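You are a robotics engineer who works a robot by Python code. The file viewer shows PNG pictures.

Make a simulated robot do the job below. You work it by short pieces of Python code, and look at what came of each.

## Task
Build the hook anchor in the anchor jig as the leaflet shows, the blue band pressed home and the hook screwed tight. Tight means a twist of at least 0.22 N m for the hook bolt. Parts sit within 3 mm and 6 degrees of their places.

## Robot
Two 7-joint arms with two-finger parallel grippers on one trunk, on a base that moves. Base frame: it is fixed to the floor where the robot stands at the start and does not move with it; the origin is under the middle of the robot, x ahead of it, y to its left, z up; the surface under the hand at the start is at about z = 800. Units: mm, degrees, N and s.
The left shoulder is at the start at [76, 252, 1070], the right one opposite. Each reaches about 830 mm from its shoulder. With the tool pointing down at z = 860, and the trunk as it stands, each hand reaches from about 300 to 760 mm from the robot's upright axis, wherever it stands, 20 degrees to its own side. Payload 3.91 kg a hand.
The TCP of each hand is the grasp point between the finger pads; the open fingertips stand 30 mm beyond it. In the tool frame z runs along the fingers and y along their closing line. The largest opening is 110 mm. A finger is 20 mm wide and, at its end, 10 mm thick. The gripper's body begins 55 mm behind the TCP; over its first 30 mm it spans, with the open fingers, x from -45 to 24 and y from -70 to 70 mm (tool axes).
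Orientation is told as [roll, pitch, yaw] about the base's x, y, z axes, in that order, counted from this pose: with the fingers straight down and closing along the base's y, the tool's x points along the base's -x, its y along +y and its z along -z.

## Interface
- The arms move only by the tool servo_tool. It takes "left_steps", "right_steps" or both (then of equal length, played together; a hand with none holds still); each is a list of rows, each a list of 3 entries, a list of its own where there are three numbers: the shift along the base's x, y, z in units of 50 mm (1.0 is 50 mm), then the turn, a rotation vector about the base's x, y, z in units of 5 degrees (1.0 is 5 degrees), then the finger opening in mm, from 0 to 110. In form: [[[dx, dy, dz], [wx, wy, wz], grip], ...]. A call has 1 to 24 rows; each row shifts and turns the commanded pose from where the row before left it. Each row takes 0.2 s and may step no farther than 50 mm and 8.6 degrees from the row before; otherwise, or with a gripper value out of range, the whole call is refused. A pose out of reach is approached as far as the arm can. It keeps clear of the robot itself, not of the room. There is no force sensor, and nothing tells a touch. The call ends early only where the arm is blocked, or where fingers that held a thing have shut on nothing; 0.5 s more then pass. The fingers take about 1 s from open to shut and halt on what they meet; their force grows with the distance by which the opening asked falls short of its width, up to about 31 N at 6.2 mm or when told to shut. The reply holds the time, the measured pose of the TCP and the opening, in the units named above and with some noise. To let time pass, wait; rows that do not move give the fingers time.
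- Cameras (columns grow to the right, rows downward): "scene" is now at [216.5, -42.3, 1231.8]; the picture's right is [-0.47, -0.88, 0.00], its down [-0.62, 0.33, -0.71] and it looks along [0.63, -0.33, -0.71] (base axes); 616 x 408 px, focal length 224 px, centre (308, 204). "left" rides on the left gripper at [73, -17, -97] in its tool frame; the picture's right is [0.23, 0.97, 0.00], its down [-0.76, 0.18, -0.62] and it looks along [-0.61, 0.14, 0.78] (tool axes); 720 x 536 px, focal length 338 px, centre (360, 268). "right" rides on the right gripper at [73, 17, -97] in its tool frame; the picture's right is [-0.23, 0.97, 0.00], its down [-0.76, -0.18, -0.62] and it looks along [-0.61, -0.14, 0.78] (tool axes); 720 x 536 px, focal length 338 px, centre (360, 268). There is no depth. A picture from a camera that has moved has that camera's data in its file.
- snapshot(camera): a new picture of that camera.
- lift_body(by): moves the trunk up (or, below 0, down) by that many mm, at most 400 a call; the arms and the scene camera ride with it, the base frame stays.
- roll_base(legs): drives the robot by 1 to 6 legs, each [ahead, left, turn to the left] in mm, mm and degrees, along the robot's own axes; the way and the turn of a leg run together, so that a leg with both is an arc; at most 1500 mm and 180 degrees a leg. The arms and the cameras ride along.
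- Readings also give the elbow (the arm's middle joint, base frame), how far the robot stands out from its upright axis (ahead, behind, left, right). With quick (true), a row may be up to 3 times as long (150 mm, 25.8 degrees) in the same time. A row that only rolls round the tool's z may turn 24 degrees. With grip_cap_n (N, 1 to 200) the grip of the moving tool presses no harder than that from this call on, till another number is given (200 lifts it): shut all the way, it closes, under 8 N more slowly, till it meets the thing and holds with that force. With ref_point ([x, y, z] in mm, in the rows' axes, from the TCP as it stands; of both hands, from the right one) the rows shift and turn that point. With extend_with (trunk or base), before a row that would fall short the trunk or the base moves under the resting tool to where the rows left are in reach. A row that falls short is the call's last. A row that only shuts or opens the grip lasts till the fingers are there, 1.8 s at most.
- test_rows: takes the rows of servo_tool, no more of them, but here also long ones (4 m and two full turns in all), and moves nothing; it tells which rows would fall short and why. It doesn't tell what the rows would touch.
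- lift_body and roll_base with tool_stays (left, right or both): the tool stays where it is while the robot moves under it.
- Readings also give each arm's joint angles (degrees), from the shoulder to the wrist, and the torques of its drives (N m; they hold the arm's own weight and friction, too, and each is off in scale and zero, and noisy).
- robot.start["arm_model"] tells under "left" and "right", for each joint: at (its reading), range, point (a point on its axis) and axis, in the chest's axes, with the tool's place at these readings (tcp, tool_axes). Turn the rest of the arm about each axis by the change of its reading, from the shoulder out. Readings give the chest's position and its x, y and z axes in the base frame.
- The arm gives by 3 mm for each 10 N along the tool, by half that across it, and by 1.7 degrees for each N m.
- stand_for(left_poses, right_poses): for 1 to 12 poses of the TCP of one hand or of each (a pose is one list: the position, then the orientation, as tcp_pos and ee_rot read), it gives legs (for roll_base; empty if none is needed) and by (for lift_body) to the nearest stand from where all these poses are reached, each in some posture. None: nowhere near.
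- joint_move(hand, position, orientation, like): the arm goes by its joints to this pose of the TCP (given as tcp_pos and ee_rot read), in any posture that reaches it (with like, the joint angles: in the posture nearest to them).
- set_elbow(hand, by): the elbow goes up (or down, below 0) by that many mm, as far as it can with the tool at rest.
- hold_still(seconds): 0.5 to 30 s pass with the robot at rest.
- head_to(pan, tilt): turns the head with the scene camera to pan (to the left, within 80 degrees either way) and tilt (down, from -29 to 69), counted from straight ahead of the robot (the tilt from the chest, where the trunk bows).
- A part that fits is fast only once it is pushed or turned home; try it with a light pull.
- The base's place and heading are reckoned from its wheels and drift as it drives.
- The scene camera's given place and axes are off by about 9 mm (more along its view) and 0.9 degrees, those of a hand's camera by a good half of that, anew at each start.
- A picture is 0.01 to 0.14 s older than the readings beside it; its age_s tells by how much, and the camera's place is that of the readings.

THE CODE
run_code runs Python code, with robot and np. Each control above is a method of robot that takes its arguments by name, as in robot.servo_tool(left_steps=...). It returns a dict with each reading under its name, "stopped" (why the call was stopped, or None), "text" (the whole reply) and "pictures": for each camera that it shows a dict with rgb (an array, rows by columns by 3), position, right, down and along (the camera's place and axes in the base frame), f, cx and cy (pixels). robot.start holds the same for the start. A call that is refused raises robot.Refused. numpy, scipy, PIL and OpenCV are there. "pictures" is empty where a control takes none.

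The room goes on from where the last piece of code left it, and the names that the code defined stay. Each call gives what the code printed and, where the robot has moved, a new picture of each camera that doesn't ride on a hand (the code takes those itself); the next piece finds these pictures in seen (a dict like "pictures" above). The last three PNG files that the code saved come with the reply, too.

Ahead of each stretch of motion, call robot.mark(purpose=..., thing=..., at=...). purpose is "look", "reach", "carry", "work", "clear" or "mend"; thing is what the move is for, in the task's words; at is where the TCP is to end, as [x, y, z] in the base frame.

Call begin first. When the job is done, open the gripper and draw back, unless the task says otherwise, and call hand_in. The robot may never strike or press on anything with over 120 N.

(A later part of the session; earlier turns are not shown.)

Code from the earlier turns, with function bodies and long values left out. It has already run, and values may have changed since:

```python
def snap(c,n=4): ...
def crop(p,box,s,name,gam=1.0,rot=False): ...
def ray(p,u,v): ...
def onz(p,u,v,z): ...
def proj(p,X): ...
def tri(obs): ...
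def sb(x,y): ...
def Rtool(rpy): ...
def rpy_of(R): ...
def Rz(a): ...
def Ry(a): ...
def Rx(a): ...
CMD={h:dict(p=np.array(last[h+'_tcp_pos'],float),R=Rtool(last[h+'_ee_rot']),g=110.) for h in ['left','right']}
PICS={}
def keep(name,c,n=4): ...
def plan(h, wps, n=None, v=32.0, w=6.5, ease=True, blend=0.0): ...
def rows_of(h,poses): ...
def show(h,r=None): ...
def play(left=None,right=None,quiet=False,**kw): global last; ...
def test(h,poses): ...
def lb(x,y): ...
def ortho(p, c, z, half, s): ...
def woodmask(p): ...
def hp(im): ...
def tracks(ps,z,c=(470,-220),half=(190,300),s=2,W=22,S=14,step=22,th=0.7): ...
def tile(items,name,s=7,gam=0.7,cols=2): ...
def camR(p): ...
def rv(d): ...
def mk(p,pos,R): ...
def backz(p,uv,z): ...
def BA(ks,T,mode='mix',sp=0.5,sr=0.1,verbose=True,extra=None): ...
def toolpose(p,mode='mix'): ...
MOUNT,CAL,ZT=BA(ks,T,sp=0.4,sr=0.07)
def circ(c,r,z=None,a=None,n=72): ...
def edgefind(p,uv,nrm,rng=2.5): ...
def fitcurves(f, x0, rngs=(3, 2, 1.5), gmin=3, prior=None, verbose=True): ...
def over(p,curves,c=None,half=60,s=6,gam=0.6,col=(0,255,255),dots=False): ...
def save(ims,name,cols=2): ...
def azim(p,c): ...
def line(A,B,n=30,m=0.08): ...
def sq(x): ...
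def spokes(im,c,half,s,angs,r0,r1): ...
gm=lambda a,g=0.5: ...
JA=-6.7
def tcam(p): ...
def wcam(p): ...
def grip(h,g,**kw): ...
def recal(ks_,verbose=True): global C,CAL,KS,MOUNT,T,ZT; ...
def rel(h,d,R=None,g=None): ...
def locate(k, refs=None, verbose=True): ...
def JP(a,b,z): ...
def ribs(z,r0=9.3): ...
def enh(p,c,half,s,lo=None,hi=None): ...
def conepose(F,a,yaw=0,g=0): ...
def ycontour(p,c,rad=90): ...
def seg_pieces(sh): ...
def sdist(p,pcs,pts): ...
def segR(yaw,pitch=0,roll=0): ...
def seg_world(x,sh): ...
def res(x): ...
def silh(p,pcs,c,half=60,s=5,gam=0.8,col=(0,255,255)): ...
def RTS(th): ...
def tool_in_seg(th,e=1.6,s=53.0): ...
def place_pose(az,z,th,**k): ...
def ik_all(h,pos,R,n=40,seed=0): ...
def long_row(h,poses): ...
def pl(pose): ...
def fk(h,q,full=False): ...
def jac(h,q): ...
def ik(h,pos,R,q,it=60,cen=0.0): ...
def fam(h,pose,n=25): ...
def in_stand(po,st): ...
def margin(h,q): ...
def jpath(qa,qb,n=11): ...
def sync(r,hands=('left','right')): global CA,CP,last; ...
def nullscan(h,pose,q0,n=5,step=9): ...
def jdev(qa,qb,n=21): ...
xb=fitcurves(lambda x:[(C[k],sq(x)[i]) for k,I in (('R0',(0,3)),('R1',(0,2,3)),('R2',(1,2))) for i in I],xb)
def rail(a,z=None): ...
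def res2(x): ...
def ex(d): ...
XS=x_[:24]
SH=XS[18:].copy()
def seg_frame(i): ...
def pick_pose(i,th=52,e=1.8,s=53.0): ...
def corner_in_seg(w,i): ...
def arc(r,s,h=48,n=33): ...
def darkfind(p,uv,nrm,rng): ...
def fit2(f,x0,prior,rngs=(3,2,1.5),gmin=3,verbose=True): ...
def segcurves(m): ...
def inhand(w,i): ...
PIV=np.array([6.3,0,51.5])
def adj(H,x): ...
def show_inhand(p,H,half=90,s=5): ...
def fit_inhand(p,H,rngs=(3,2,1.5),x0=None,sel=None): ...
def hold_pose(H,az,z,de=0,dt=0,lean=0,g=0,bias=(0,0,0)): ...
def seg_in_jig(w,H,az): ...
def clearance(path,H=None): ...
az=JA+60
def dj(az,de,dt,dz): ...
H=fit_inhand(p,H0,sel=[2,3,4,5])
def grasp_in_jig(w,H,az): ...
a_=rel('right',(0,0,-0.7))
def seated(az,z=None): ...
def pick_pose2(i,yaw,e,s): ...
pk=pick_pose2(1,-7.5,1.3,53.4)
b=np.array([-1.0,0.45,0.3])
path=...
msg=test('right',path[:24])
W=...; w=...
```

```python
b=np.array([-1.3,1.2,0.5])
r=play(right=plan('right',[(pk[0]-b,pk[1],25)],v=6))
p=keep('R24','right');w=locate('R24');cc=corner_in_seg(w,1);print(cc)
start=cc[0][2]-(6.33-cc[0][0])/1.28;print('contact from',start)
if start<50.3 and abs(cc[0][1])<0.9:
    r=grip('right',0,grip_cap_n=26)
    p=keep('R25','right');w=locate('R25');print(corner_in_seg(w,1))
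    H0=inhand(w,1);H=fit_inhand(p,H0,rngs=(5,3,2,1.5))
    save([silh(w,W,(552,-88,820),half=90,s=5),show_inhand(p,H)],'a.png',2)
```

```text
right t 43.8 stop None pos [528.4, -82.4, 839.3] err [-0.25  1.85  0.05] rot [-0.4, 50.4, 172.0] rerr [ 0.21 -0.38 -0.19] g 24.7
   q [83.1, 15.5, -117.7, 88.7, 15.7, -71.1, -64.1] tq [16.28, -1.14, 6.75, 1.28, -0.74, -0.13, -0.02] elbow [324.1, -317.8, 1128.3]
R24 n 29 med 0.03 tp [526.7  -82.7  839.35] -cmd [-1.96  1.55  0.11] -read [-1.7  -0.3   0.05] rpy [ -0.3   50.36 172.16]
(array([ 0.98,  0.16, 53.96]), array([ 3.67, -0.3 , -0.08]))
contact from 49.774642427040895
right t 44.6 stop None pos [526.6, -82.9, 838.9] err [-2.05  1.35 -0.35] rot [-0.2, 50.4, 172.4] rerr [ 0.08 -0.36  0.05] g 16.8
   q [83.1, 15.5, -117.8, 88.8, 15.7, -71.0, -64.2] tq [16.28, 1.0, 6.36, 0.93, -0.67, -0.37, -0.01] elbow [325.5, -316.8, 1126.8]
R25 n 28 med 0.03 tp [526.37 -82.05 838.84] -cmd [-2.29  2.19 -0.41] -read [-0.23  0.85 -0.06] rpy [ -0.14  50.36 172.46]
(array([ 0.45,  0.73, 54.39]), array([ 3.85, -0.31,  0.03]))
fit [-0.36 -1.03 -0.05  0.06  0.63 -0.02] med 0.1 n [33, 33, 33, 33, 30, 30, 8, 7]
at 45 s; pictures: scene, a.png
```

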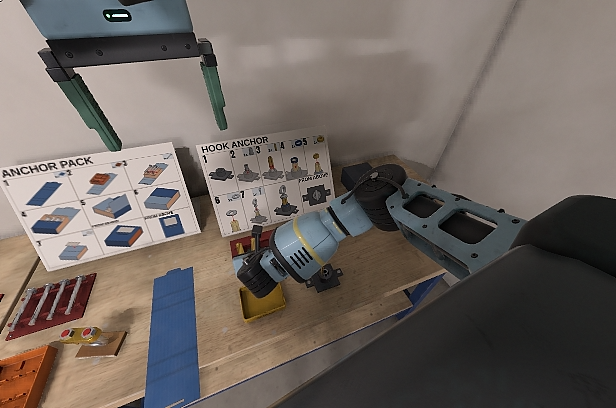

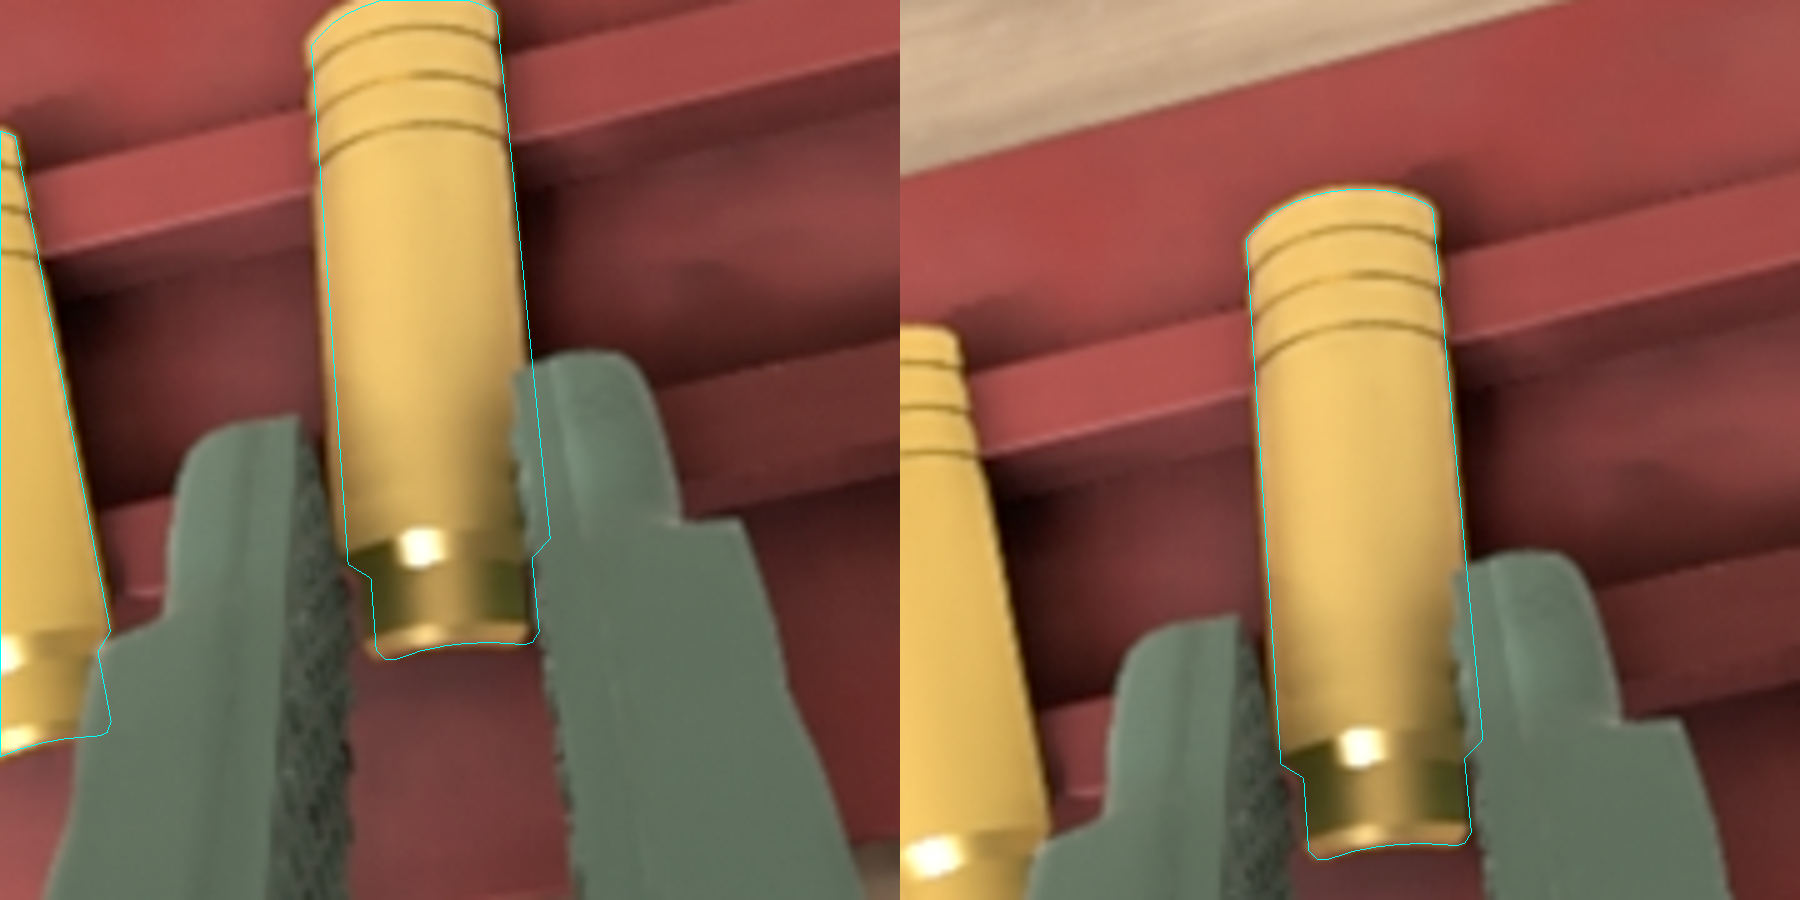

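```python
def centre_t(H):
    o,R=H;c=o+R@PIV;return o-np.array([0,c[1]-0.05,0]),R
print('A pivot in tool',(lambda H:H[0]+H[1]@PIV)(inhand(CAL['R17'],0)),'B',H0[0]+H0[1]@PIV)
for k in ['R23','R24']: fit_inhand(PICS[k],inhand(CAL[k],1))
H0=centre_t(inhand(CAL['R25'],1));H=fit_inhand(PICS['R25'],H0)
def neckfit(p,H):
    t=tcam(p);o,R=H;return fit2(lambda x:[(t,(arc(7.3,62+x[0],30))@R.T+o,'e')],[0.],[2],rngs=(2,1.5))
neckfit(PICS['R23'],inhand(CAL['R23'],1));neckfit(PICS['R24'],inhand(CAL['R24'],1));neckfit(PICS['R25'],H)
az=JA-60
path=plan('right',[rel('right',(-3,0,14)),rel('right',(-14,-8,50)),hold_pose(H,az,880,de=10),hold_pose(H,az,850,de=4),hold_pose(H,az,839.5,de=1.0)],v=18,w=7.8,blend=0.9)
clearance(path,H);print(test('right',path[:24]))
for p_,R_,g in path: print((p_+R_@(H[0]+H[1]@[9,0,0])).round(),'tip',(p_+R_@[-10,0,30]).round(),'cam',(p_+R_@[85,15,-105]).round())
```

```text
A pivot in tool [-4.42 -0.03 28.63] B [-3.64  0.93 28.67]
fit [ 0.01  0.11 -0.05  0.   -0.01  0.06] med 0.1 n [33, 33, 33, 33, 30, 30, 8, 8]
fit [ 0.16  0.09 -0.05  0.01 -0.05  0.04] med 0.09 n [33, 33, 33, 33, 30, 30, 8, 7]
fit [-0.79 -1.13  0.01  0.04  0.   -0.05] med 0.1 n [33, 33, 33, 33, 30, 30, 8, 8]
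fit [0.22] med 0.01 n [33]
fit [0.24] med 0.12 n [33]
fit [0.1] med 0.19 n [33]
tip lowest [550. -87. 829.]; cam lowest [ 431. -401.  929.]; bodyL lowest [ 447. -144.  849.]; bodyR lowest [465.  -6. 849.]; foot lowest [597. -98. 828.]; 20 rows
every row is in reach
[597. -98. 828.] tip [543. -87. 821.] cam [499. -96. 980.]
[ 592. -100.  845.] tip [539. -89. 838.] cam [495. -98. 997.]
[ 587. -105.  860.] tip [533. -93. 853.] cam [ 490. -103. 1013.]
[ 578. -114.  867.] tip [ 525. -101.  863.] cam [ 489. -116. 1024.]
[ 566. -129.  866.] tip [ 513. -113.  867.] cam [ 490. -138. 1029.]
[ 553. -143.  863.] tip [ 502. -124.  871.] cam [ 492. -161. 1032.]
[ 539. -157.  861.] tip [ 490. -136.  875.] cam [ 492. -185. 1033.]
[ 524. -169.  859.] tip [ 478. -147.  879.] cam [ 492. -208. 1033.]
[ 509. -182.  858.] tip [ 466. -159.  884.] cam [ 491. -232. 1031.]
[ 494. -193.  858.] tip [ 455. -170.  890.] cam [ 488. -256. 1027.]
[ 478. -203.  859.] tip [ 444. -181.  895.] cam [ 484. -279. 1023.]
[ 462. -213.  860.] tip [ 433. -192.  901.] cam [ 478. -302. 1017.]
[ 446. -223.  862.] tip [ 422. -203.  908.] cam [ 471. -324. 1010.]
[ 431. -231.  866.] tip [ 411. -214.  914.] cam [ 462. -345. 1002.]
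[ 415. -240.  870.] tip [ 401. -225.  921.] cam [ 452. -366.  994.]
[ 400. -247.  875.] tip [ 392. -237.  928.] cam [ 440. -384.  985.]
[ 390. -251.  873.] tip [ 385. -243.  927.] cam [ 431. -395.  974.]
[ 386. -250.  859.] tip [ 382. -242.  914.] cam [ 428. -395.  958.]
[ 385. -247.  845.] tip [ 381. -239.  900.] cam [ 427. -392.  944.]
[ 384. -245.  840.] tip [ 381. -238.  894.] cam [ 426. -391.  938.]
at 45 s; pictures: scene
```

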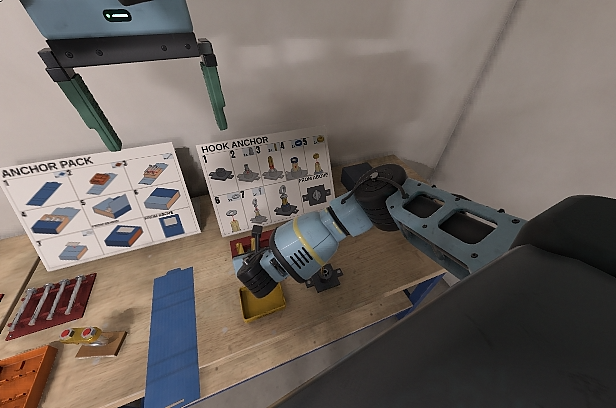

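```python
robot.mark(purpose='carry',thing='second shield segment',at=[float(v) for v in hold_pose(H,az,818)[0]])
path=plan('right',[rel('right',(-3,0,14)),rel('right',(-14,-8,50)),hold_pose(H,az,874,de=16),hold_pose(H,az,848,de=5),hold_pose(H,az,839.5,de=1.5,bias=(-0.6,0.5,0))],v=18,w=7.8,blend=0.9)
r=play(right=path)
p=keep('R26','right',6);w=locate('R26');H=fit_inhand(p,H0);print(seg_in_jig(w,H,az),grasp_in_jig(w,H,az))
save([show_inhand(p,H,half=80),over(w,[circ(xb,7.6,ZT+38),circ(xb,12,ZT+32),circ(xb,20,ZT+31)]+ribs(ZT+30),half=50,s=8,dots=True)],'a.png');crop(p,(0,0,720,536),1.5,'b.png',0.8)
```

```text
right t 48.8 stop None pos [391.6, -263.1, 910.9] err [ 1.01  0.51 -0.14] rot [-6.0, -38.4, 116.8] rerr [-0.22 -0.16 -0.2 ] g 16.8
   q [79.4, 61.9, -93.6, 97.7, 118.1, -60.5, -94.6] tq [13.15, 3.82, 8.09, 2.02, 0.45, -0.04, 0.0] elbow [189.0, -533.0, 1174.8]
R26 n 153 med 0.05 tp [ 390.99 -262.99  911.67] -cmd [0.4  0.62 0.62] -read [-0.61  0.11  0.77] rpy [ -5.77 -38.35 116.76]
fit [-0.63 -0.83  0.1   0.02  0.12 -0.13] med 0.11 n [27, 24, 27, 29, 30, 30, 8, 8]
(array([  1.91,   1.12, 839.92]), array([ 0.04, -0.03, -0.01])) [  1.88   1.08 839.92]
at 49 s; pictures: scene, a.png, b.png
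```

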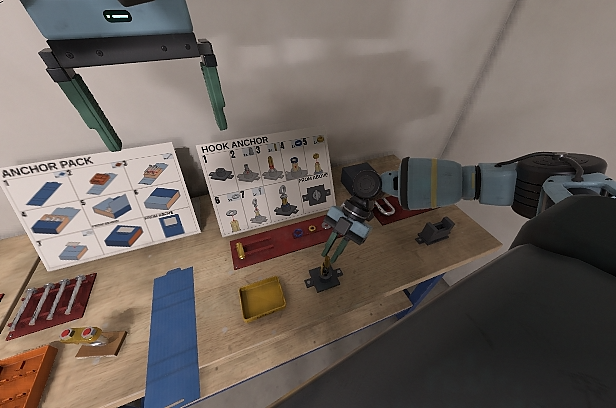

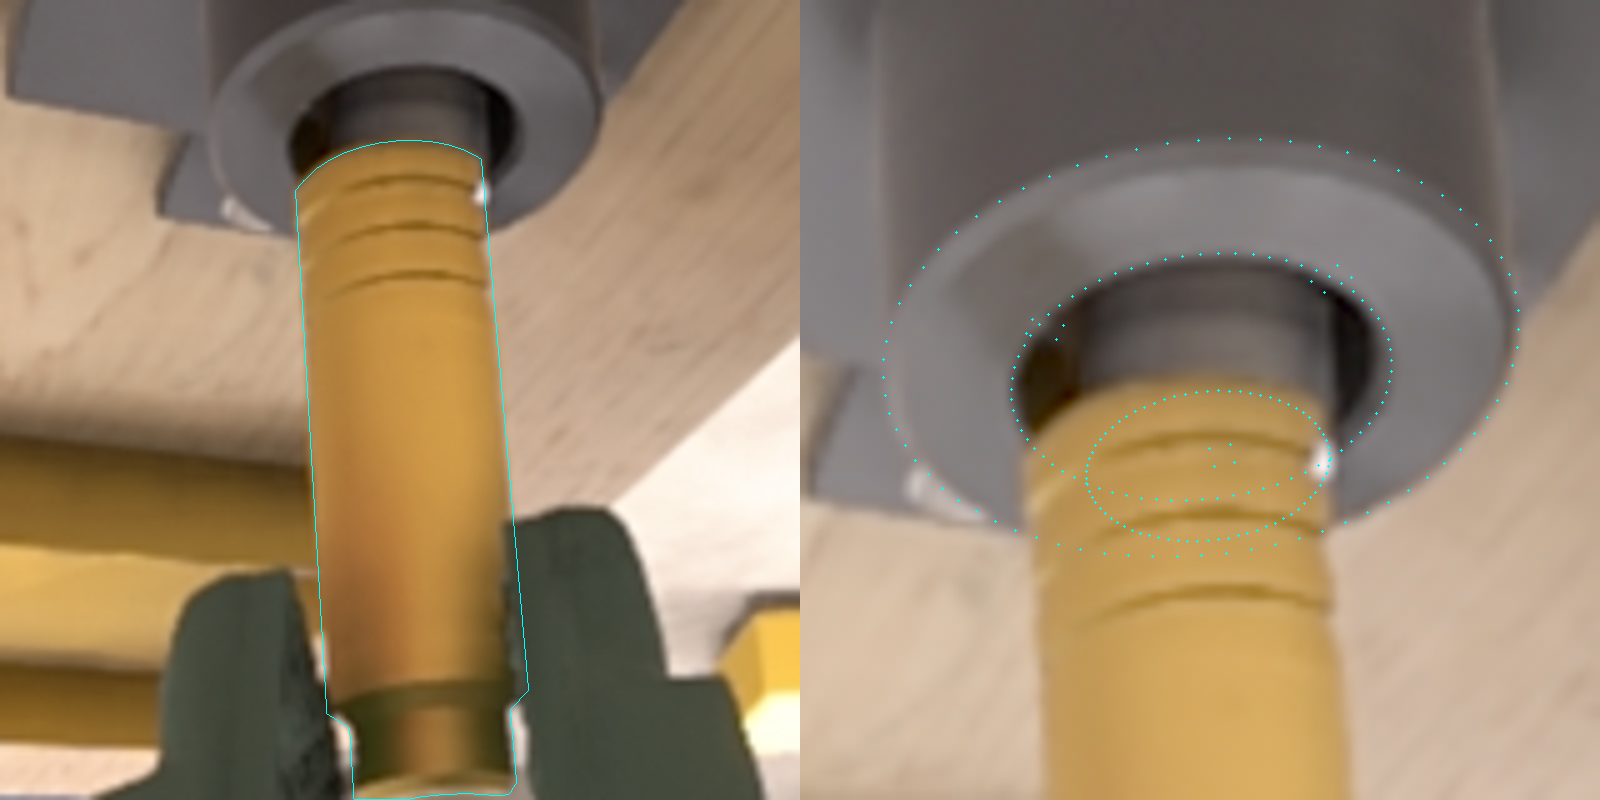

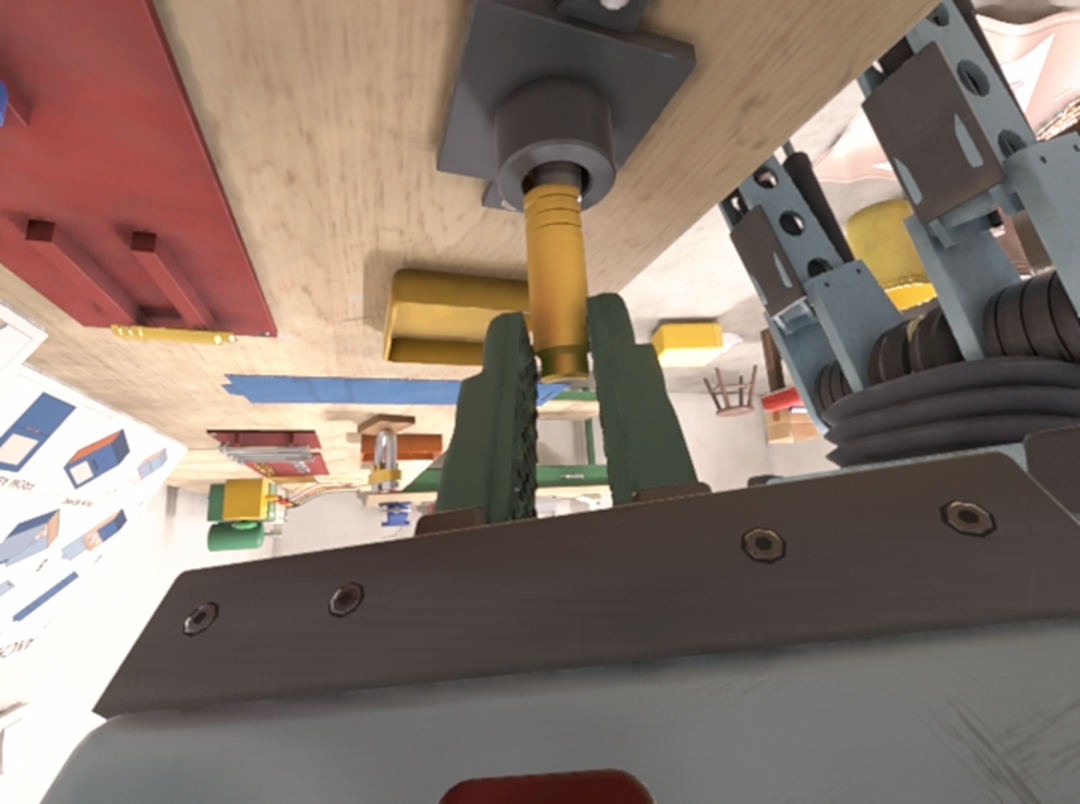

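```python
r=play(right=[rel('right',dj(az,-1.2,-1.1,-1.5)),rel('right',dj(az,-2.0,-1.1,-4.2)),rel('right',dj(az,-2.05,-1.1,-6.5))])
p=keep('R27','right',6);w=locate('R27');H=fit_inhand(p,H0);f,_=seg_in_jig(w,H,az);print(f,_)
if -0.6<f[0]<0.4 and abs(f[1])<0.5:
    r=play(right=plan('right',[rel('right',dj(az,-0.6*f[0],-0.6*f[1],-1.5)),rel('right',dj(az,-0.6*f[0],-0.6*f[1],827-f[2]))],v=2.2))
    p=keep('R28','right',6);w=locate('R28');H=fit_inhand(p,H0,sel=[2,3,4,5]);print(seg_in_jig(w,H,az),grasp_in_jig(w,H,az))
tile([(q,(310,85,430,275)) for q in [PICS['R27'],p]],'a.png',5,0.7,2)
```

```text
right t 49.6 stop None pos [387.1, -260.9, 904.1] err [-1.67  1.26 -0.44] rot [-5.9, -38.3, 116.8] rerr [-0.34 -0.13 -0.14] g 16.8
   q [78.6, 61.7, -93.8, 97.7, 117.7, -59.7, -94.8] tq [13.27, 3.4, 8.41, 1.67, 0.41, 0.0, -0.1] elbow [189.1, -528.6, 1171.8]
R27 n 143 med 0.05 tp [ 388.12 -261.43  904.36] -cmd [-0.65  0.73 -0.18] -read [ 1.02 -0.53  0.26] rpy [ -5.69 -38.31 116.72]
fit [-0.57 -0.53  0.38  0.05  0.2  -0.17] med 0.18 n [31, 26, 28, 33, 30, 29, 8, 8]
[ -0.84  -0.85 832.57] [0.04 0.22 0.28]
at 50 s; pictures: scene, a.png
```

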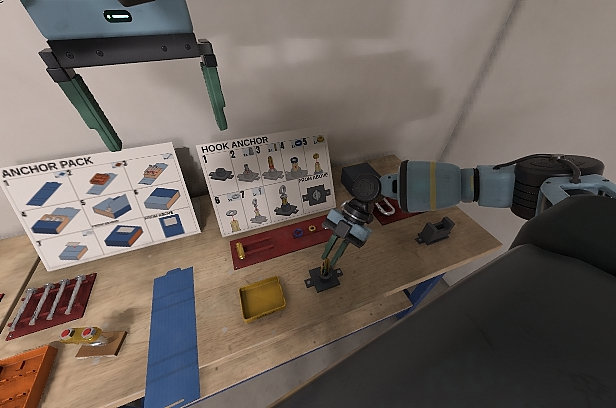

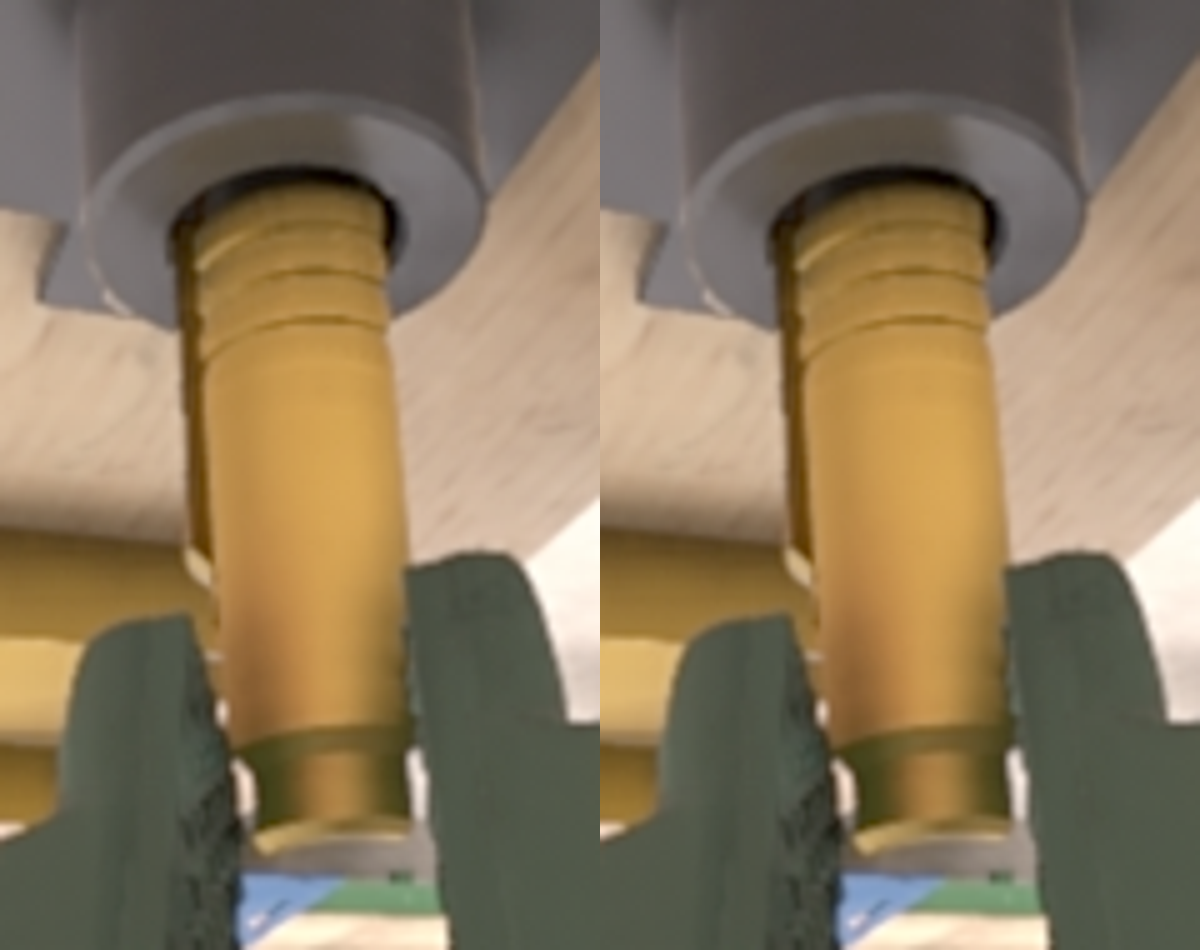

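```python
r=play(right=[rel('right',dj(az,0.45,0.55,-0.4))])
p=keep('R28','right',6);w=locate('R28');H=fit_inhand(p,H0);f,_=seg_in_jig(w,H,az);print(f,_)
if -0.6<f[0]<0.45 and abs(f[1])<0.55:
    r=play(right=plan('right',[rel('right',dj(az,-0.4*f[0],-0.4*f[1],-1)),rel('right',dj(az,-0.4*f[0],-0.4*f[1],827-f[2]))],v=2.2))
    p=keep('R29','right',6);w=locate('R29');H=fit_inhand(p,H0,sel=[2,3,4,5]);print(seg_in_jig(w,H,az),grasp_in_jig(w,H,az))
tile([(q,(310,85,430,275)) for q in [PICS['R28'],p]],'a.png',5,0.7,2)
```

```text
right t 50.1 stop None pos [389.8, -262.3, 904.4] err [0.35 0.06 0.26] rot [-5.9, -38.3, 116.8] rerr [-0.34 -0.13 -0.14] g 16.8
   q [78.6, 61.6, -93.7, 97.4, 117.8, -59.8, -95.0] tq [13.3, 3.51, 8.27, 2.13, 0.56, -0.16, -0.09] elbow [189.1, -528.6, 1171.8]
R28 n 142 med 0.04 tp [ 388.28 -261.62  903.81] -cmd [-1.17  0.74 -0.33] -read [-1.52  0.68 -0.59] rpy [ -5.75 -38.26 116.76]
fit [-0.54 -0.75  0.3   0.03  0.26 -0.11] med 0.19 n [13, 23, 24, 33, 30, 29, 8, 8]
[ -0.37  -0.63 832.06] [ 0.12 -0.04  0.21]
at 50 s; pictures: scene, a.png
```

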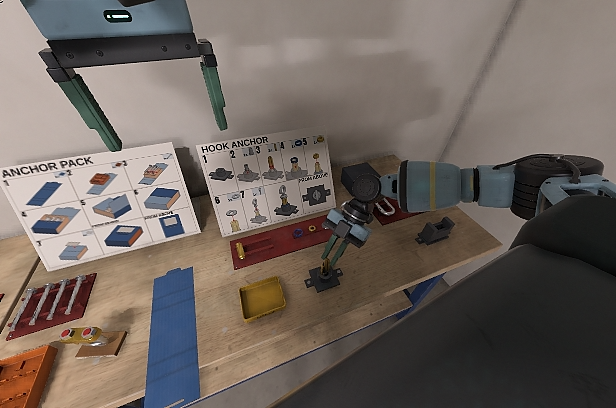

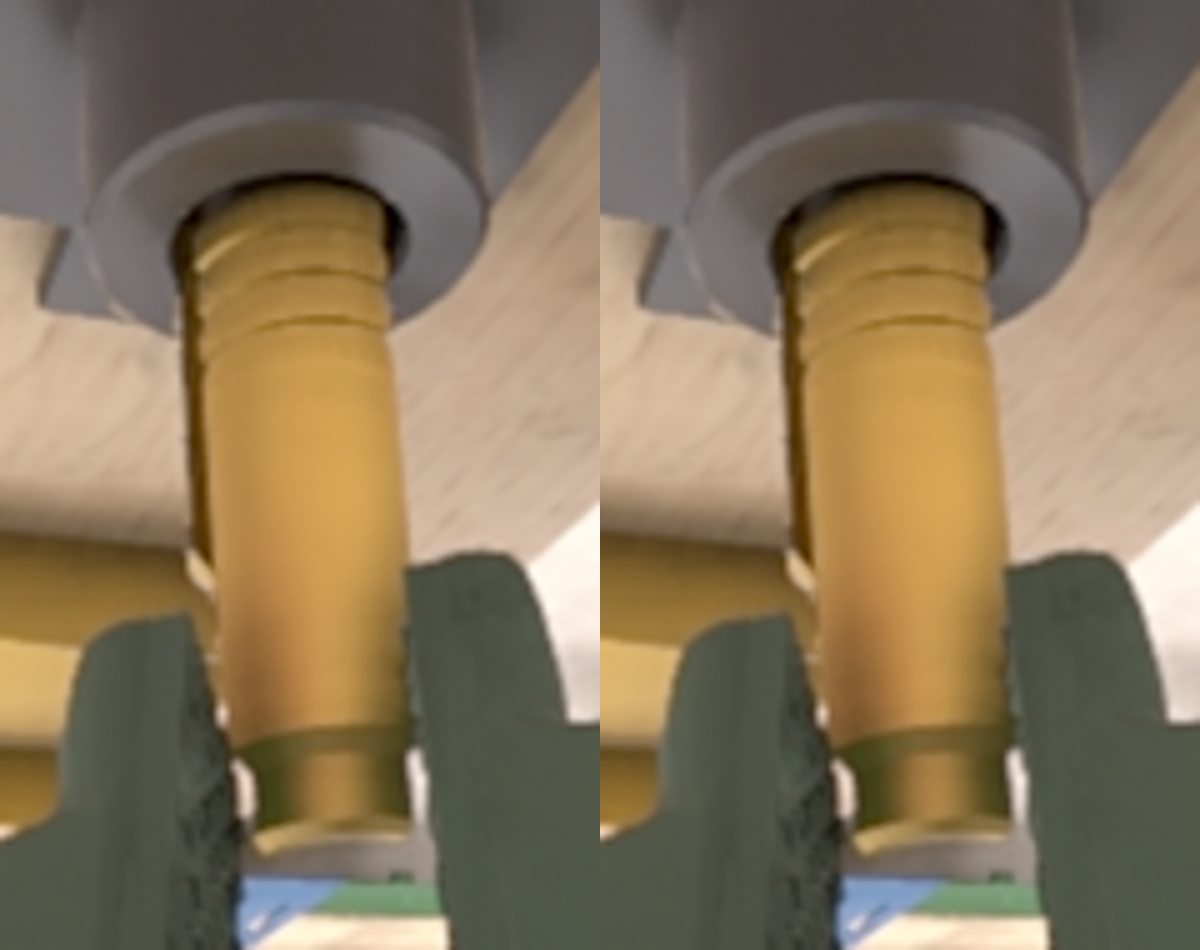

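```python
r=play(right=[rel('right',dj(az,0.1,0.4,-1.2)),rel('right',dj(az,0.1,0.4,-3.2)),rel('right',dj(az,0.1,0.4,-5))])
p=keep('R29','right',6);w=locate('R29');H=fit_inhand(p,H0,sel=[2,3,4,5]);print(seg_in_jig(w,H,az),grasp_in_jig(w,H,az))
tile([(q,(310,85,430,275)) for q in [PICS['R28'],p]],'a.png',5,0.7,2)
```

```text
right t 51.0 stop None pos [390.7, -260.9, 898.1] err [ 0.84  1.39 -1.04] rot [-6.0, -38.3, 116.8] rerr [-0.31 -0.2  -0.2 ] g 16.8
   q [79.6, 61.2, -95.7, 96.9, 118.5, -58.8, -95.9] tq [13.2, 3.26, 8.6, 2.13, 0.51, -0.19, -0.01] elbow [190.2, -530.2, 1174.2]
R29 n 151 med 0.05 tp [ 389.12 -261.99  899.16] -cmd [-0.74  0.3   0.02] -read [-1.58 -1.09  1.06] rpy [ -5.82 -38.25 116.83]
fit [ 0.89 -1.86 -0.09 -0.02  0.    0.07] med 0.25 n [26, 22, 30, 29]
(array([  1.26,   1.07, 827.63]), array([ 1.6 , -1.15, -0.17])) [  0.22  -0.36 827.59]
at 51 s; pictures: scene, a.png
```

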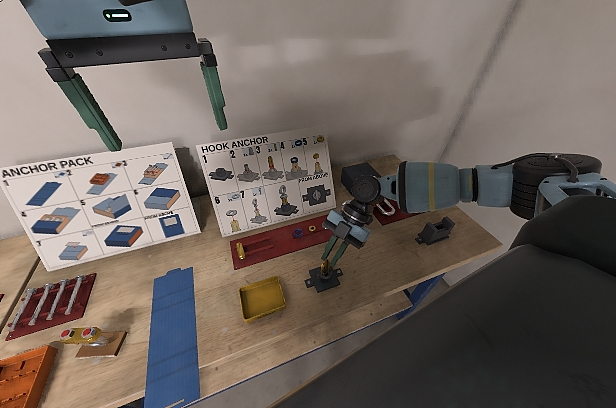

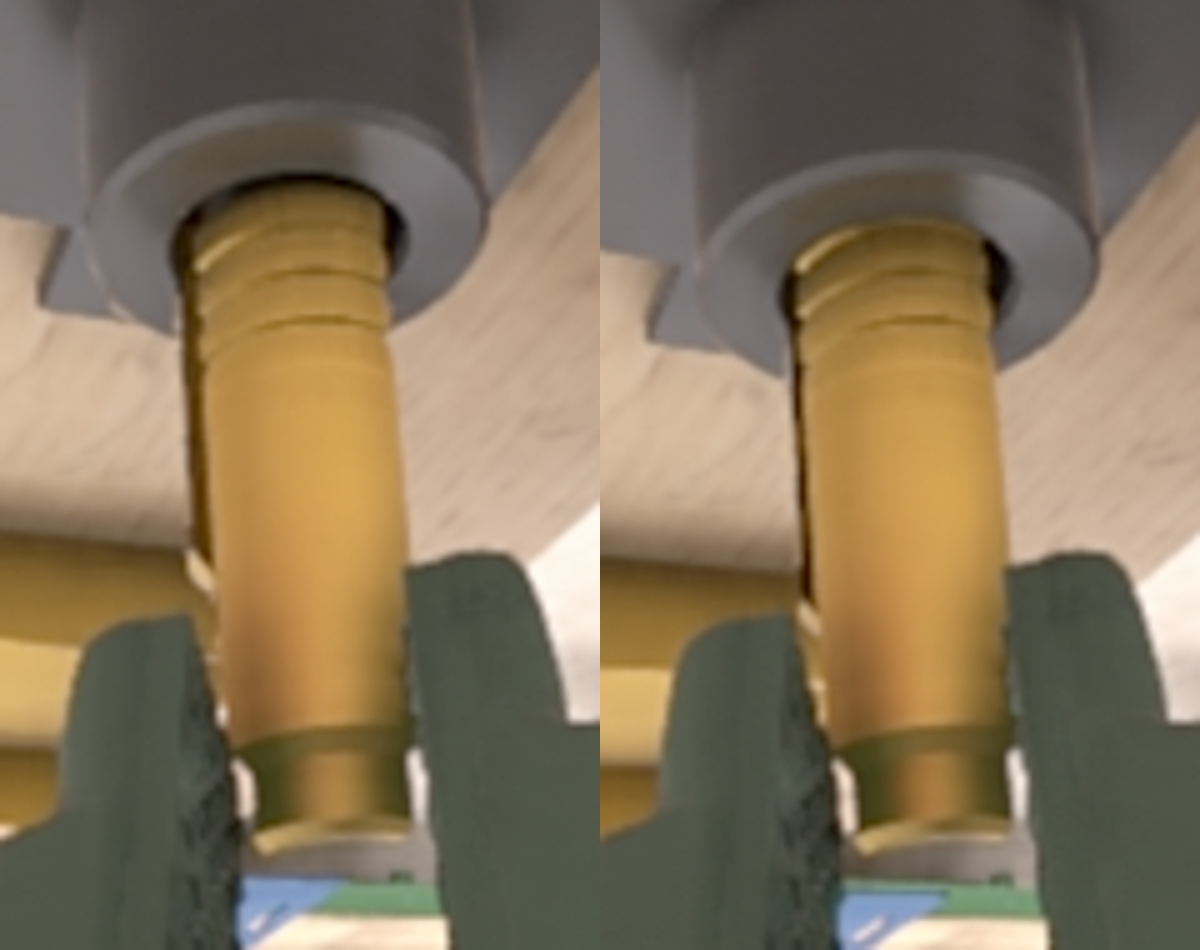

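```python
r=play(right=plan('right',[rel('right',dj(az,-0.1,0.15,-9.3))],v=3.2))
p=keep('R30','right');w=locate('R30');g_=grasp_in_jig(w,H,az);print(g_)
if g_[2]<819.5:
    robot.mark(purpose='clear',thing='second shield segment',at=[float(v) for v in CMD['right']['p']+dj(az,18,0,30)])
    r=grip('right',30)
    p=keep('R31','right',6);w=locate('R31')
    save([silh(w,seated(az)+seated(JA+60),JP(0,0,850),half=75,s=6)],'a.png',1)
```

```text
right t 52.1 stop None pos [389.3, -261.3, 889.4] err [-0.66  0.84 -0.44] rot [-5.9, -38.2, 116.8] rerr [-0.43 -0.18 -0.14] g 16.8
   q [78.4, 60.6, -95.7, 95.8, 118.4, -58.2, -96.8] tq [13.86, 4.03, 8.07, 2.23, 0.46, -0.09, -0.07] elbow [189.1, -523.5, 1166.6]
R30 n 136 med 0.05 tp [ 389.18 -261.75  889.6 ] -cmd [-0.78  0.39 -0.24] -read [-0.12 -0.45  0.2 ] rpy [ -5.72 -38.3  116.75]
[  0.01  -0.24 818.04]
right t 52.7 stop None pos [389.4, -261.3, 889.4] err [-0.56  0.84 -0.44] rot [-5.9, -38.2, 116.8] rerr [-0.43 -0.18 -0.14] g 30.5
   q [78.4, 60.5, -95.7, 95.8, 118.4, -58.2, -96.8] tq [13.53, 3.78, 7.85, 2.02, 0.49, -0.13, -0.08] elbow [189.1, -523.5, 1166.6]
R31 n 127 med 0.05 tp [ 389.19 -261.79  888.72] -cmd [-0.77  0.35 -1.12] -read [-0.21 -0.49 -0.68] rpy [ -5.74 -38.28 116.76]
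at 53 s; pictures: scene, a.png
```

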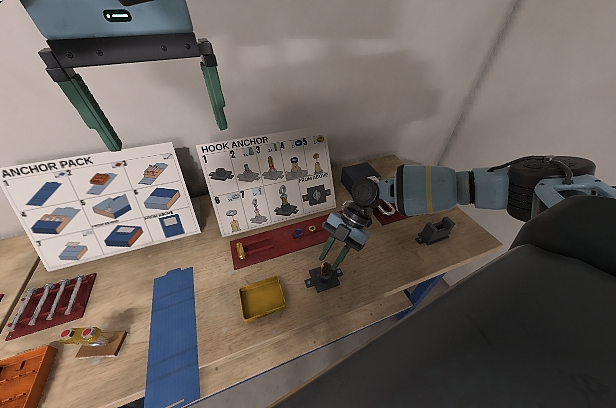

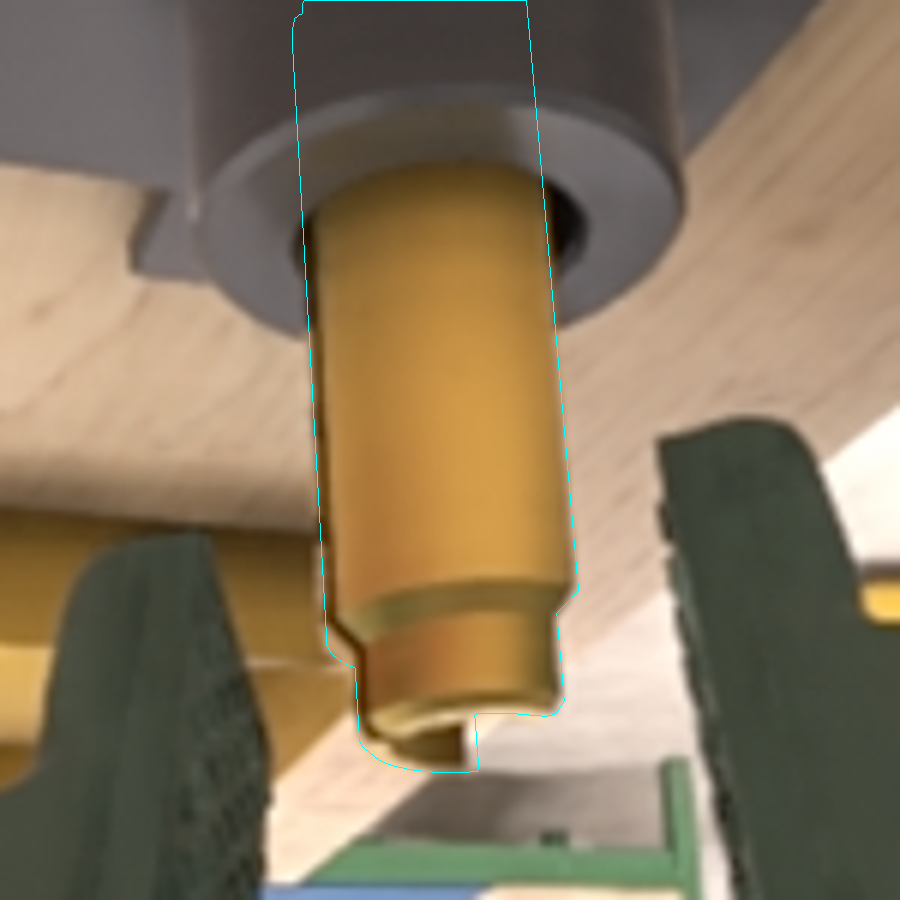

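```python
pk=pick_pose2(2,-4.3,1.3,53.0)
b=np.array([-1.5,1.7,0.0])
robot.mark(purpose='reach',thing='third shield segment',at=[float(v) for v in pk[0]])
path=plan('right',[rel('right',dj(az,5,0,28)),(pk[0]+[-20,-5,55],pk[1],30),(pk[0]-b+[-5,0,14],pk[1],30)],v=20,w=8,blend=0.7)
clearance(path);msg=test('right',path[:24]);print(msg)
if 'every row' in msg:
    r=play(right=path)
    p=keep('R32','right');w=locate('R32');print(corner_in_seg(w,2));fit_inhand(p,inhand(w,2))
    W=seg_world(XS[12:18],SH)
    save([silh(w,W,(562,-45,820),half=90,s=5)],'a.png',1)
```

```text
tip lowest [550. -47. 834.]; cam lowest [ 432. -402.  917.]; bodyL lowest [ 451. -110.  855.]; bodyR lowest [462.  30. 855.]; 18 rows
every row is in reach
right t 57.1 stop None pos [527.7, -43.2, 853.3] err [ 0.45  2.12 -0.38] rot [0.0, 50.2, 175.5] rerr [-0.01 -0.15 -0.2 ] g 30.5
   q [85.9, 10.4, -119.6, 87.5, 19.0, -70.4, -64.3] tq [17.08, -0.81, 7.35, 0.94, -0.81, -0.46, -0.07] elbow [338.1, -288.1, 1141.0]
R32 n 28 med 0.02 tp [525.93 -43.7  852.98] -cmd [-1.32  1.62 -0.7 ] -read [-1.77 -0.5  -0.32] rpy [  0.02  50.26 175.64]
(array([14.49, -0.27, 58.16]), array([-1.89, -0.21, -0.05]))
fit [ 0.21  0.06 -0.07  0.01 -0.14  0.02] med 0.1 n [33, 27, 32, 31, 30, 30, 8, 8]
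at 57 s; pictures: scene, a.png
```

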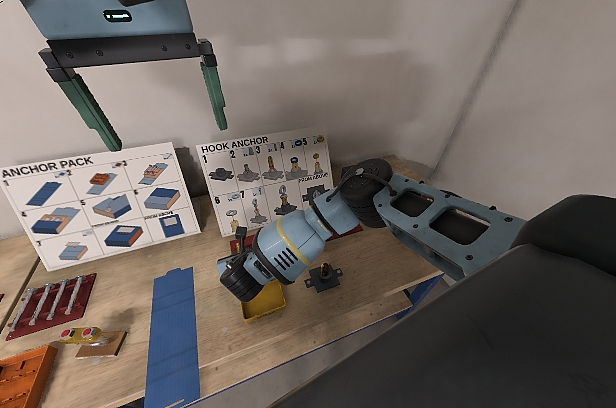

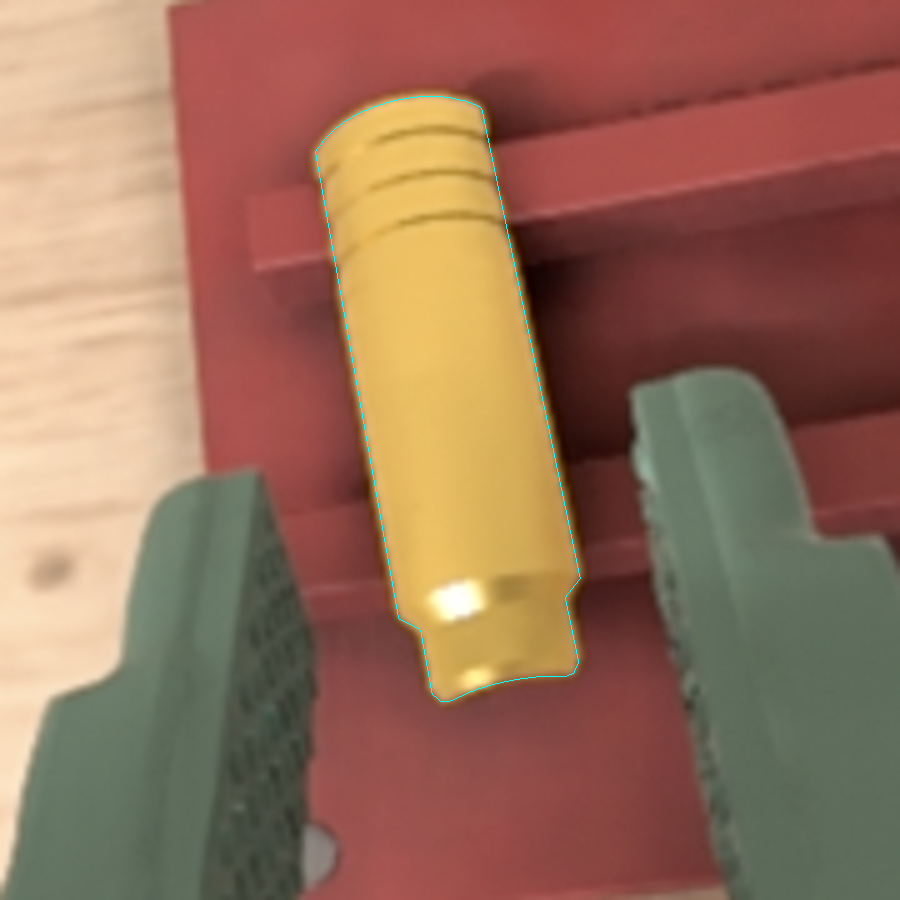

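```python
b=np.array([-1.4,1.6,0.2])
r=play(right=plan('right',[(pk[0]-b,pk[1],25)],v=6))
p=keep('R33','right');w=locate('R33');cc=corner_in_seg(w,2);print(cc)
start=cc[0][2]-(6.33-cc[0][0])/1.28;print('contact from',start)
if start<50.2 and abs(cc[0][1])<0.9:
    r=grip('right',0,grip_cap_n=26)
    p=keep('R34','right');w=locate('R34');print(corner_in_seg(w,2))
    H0=centre_t(inhand(w,2));H=fit_inhand(p,H0,rngs=(5,3,2,1.5));neckfit(p,H)
    save([silh(w,W,(562,-45,820),half=90,s=5),show_inhand(p,H)],'a.png',2)
    az=JA+180
    e1=hold_pose(H,az,856,de=12,dt=-55);l1=rel('right',(-14,-5,52))
    Rm=Rtool([0,0,85]);Rm=Ry(-36)@Rm
    path=plan('right',[rel('right',(-3,0,14)),l1,((l1[0]+e1[0])/2+[0,0,22],Rm,0),e1,hold_pose(H,az,846,de=9,dt=-6),hold_pose(H,az,840.5,de=2.5,bias=(-0.8,0.8,0))],v=16,w=8.2,blend=0.8)
    clearance(path,H);print(long_row('right',path[1::2]+[path[-1]]))
    for p_,R_,g in path: print((p_+R_@(H[0]+H[1]@[9,0,0])).round(),'tip',(p_+R_@[-10,0,30]).round(),'cam',(p_+R_@[85,15,-105]).round())
```

```text
right t 58.2 stop None pos [531.1, -44.9, 839.9] err [-1.05  0.32  0.42] rot [0.2, 50.4, 175.7] rerr [-0.15 -0.34 -0.15] g 24.6
   q [84.3, 9.5, -119.9, 84.2, 18.1, -68.7, -64.2] tq [16.28, -0.99, 6.52, 1.36, -0.29, -0.11, 0.0] elbow [329.8, -280.2, 1136.0]
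R33 n 28 med 0.03 tp [530.91 -43.86 839.84] -cmd [-1.25  1.35  0.36] -read [-0.19  1.04 -0.06] rpy [  0.13  50.52 175.68]
(array([ 1.61, -0.27, 52.63]), array([-1.94, -0.47,  0.02]))
contact from 48.9426134651726
right t 59.0 stop None pos [531.2, -45.2, 838.4] err [-0.95  0.02 -1.08] rot [0.0, 50.1, 175.5] rerr [-0.   -0.05 -0.2 ] g 16.6
   q [84.3, 9.7, -119.9, 84.4, 18.3, -68.5, -64.3] tq [17.73, -1.35, 7.77, 0.45, -0.92, -0.24, -0.16] elbow [330.2, -283.9, 1137.1]
R34 n 33 med 0.04 tp [529.99 -44.7  838.84] -cmd [-2.16  0.51 -0.64] -read [-1.21  0.5   0.44] rpy [ -0.06  50.14 175.57]
(array([ 0.46, -1.08, 53.65]), array([-1.91, -0.09, -0.1 ]))
fit [-0.87 -2.63  0.01  0.13 -0.09 -0.26] med 0.11 n [33, 26, 28, 31, 30, 30, 8, 8]
fit [-0.31] med 0.11 n [33]
tip lowest [553. -47. 828.]; cam lowest [ 210. -202.  926.]; bodyL lowest [ 454. -110.  848.]; bodyR lowest [465.  30. 848.]; foot lowest [601. -50. 829.]; 31 rows
every row is in reach
[601. -50. 829.] tip [547. -46. 820.] cam [503. -58. 980.]
[597. -51. 845.] tip [543. -48. 836.] cam [499. -59. 995.]
[593. -53. 860.] tip [539. -50. 851.] cam [ 495.  -61. 1011.]
[587. -57. 872.] tip [533. -52. 863.] cam [ 490.  -67. 1022.]
[579. -67. 876.] tip [526. -57. 868.] cam [ 483.  -81. 1026.]
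[570. -77. 877.] tip [518. -61. 871.] cam [ 474.  -97. 1027.]
[560. -87. 878.] tip [510. -66. 875.] cam [ 464. -112. 1027.]
[550. -97. 878.] tip [503. -70. 879.] cam [ 453. -127. 1026.]
[ 540. -106.  879.] tip [495. -74. 882.] cam [ 441. -140. 1024.]
[ 529. -114.  879.] tip [488. -79. 886.] cam [ 428. -153. 1022.]
[ 518. -122.  878.] tip [480. -84. 890.] cam [ 414. -164. 1019.]
[ 506. -129.  878.] tip [473. -88. 894.] cam [ 400. -175. 1015.]
[ 495. -135.  877.] tip [466. -93. 898.] cam [ 386. -183. 1011.]
[ 483. -140.  877.] tip [459. -98. 902.] cam [ 371. -191. 1007.]
[ 472. -145.  876.] tip [ 452. -103.  906.] cam [ 355. -196. 1003.]
[ 461. -150.  875.] tip [ 446. -109.  908.] cam [ 339. -199.  996.]
[ 450. -154.  872.] tip [ 440. -115.  908.] cam [ 321. -199.  988.]
[ 440. -158.  869.] tip [ 433. -121.  909.] cam [ 305. -198.  981.]
[ 430. -162.  867.] tip [ 427. -128.  909.] cam [ 289. -195.  974.]
[ 420. -165.  865.] tip [ 420. -135.  910.] cam [ 275. -191.  968.]
[ 410. -168.  862.] tip [ 413. -141.  910.] cam [ 262. -185.  962.]
[ 401. -171.  861.] tip [ 406. -149.  910.] cam [ 250. -179.  958.]
[ 392. -173.  859.] tip [ 399. -156.  911.] cam [ 240. -172.  955.]
[ 383. -175.  858.] tip [ 392. -163.  911.] cam [ 231. -165.  952.]
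[ 375. -177.  857.] tip [ 384. -171.  911.] cam [ 224. -157.  951.]
[ 369. -180.  856.] tip [ 377. -179.  910.] cam [ 219. -152.  951.]
[ 365. -190.  854.] tip [ 374. -191.  908.] cam [ 216. -159.  949.]
[ 364. -206.  851.] tip [ 373. -207.  905.] cam [ 216. -174.  946.]
[ 364. -221.  847.] tip [ 372. -222.  901.] cam [ 215. -189.  942.]
[ 366. -232.  843.] tip [ 375. -233.  897.] cam [ 218. -200.  938.]
[ 370. -236.  841.] tip [ 378. -237.  895.] cam [ 221. -204.  936.]
at 59 s; pictures: scene, a.png
```

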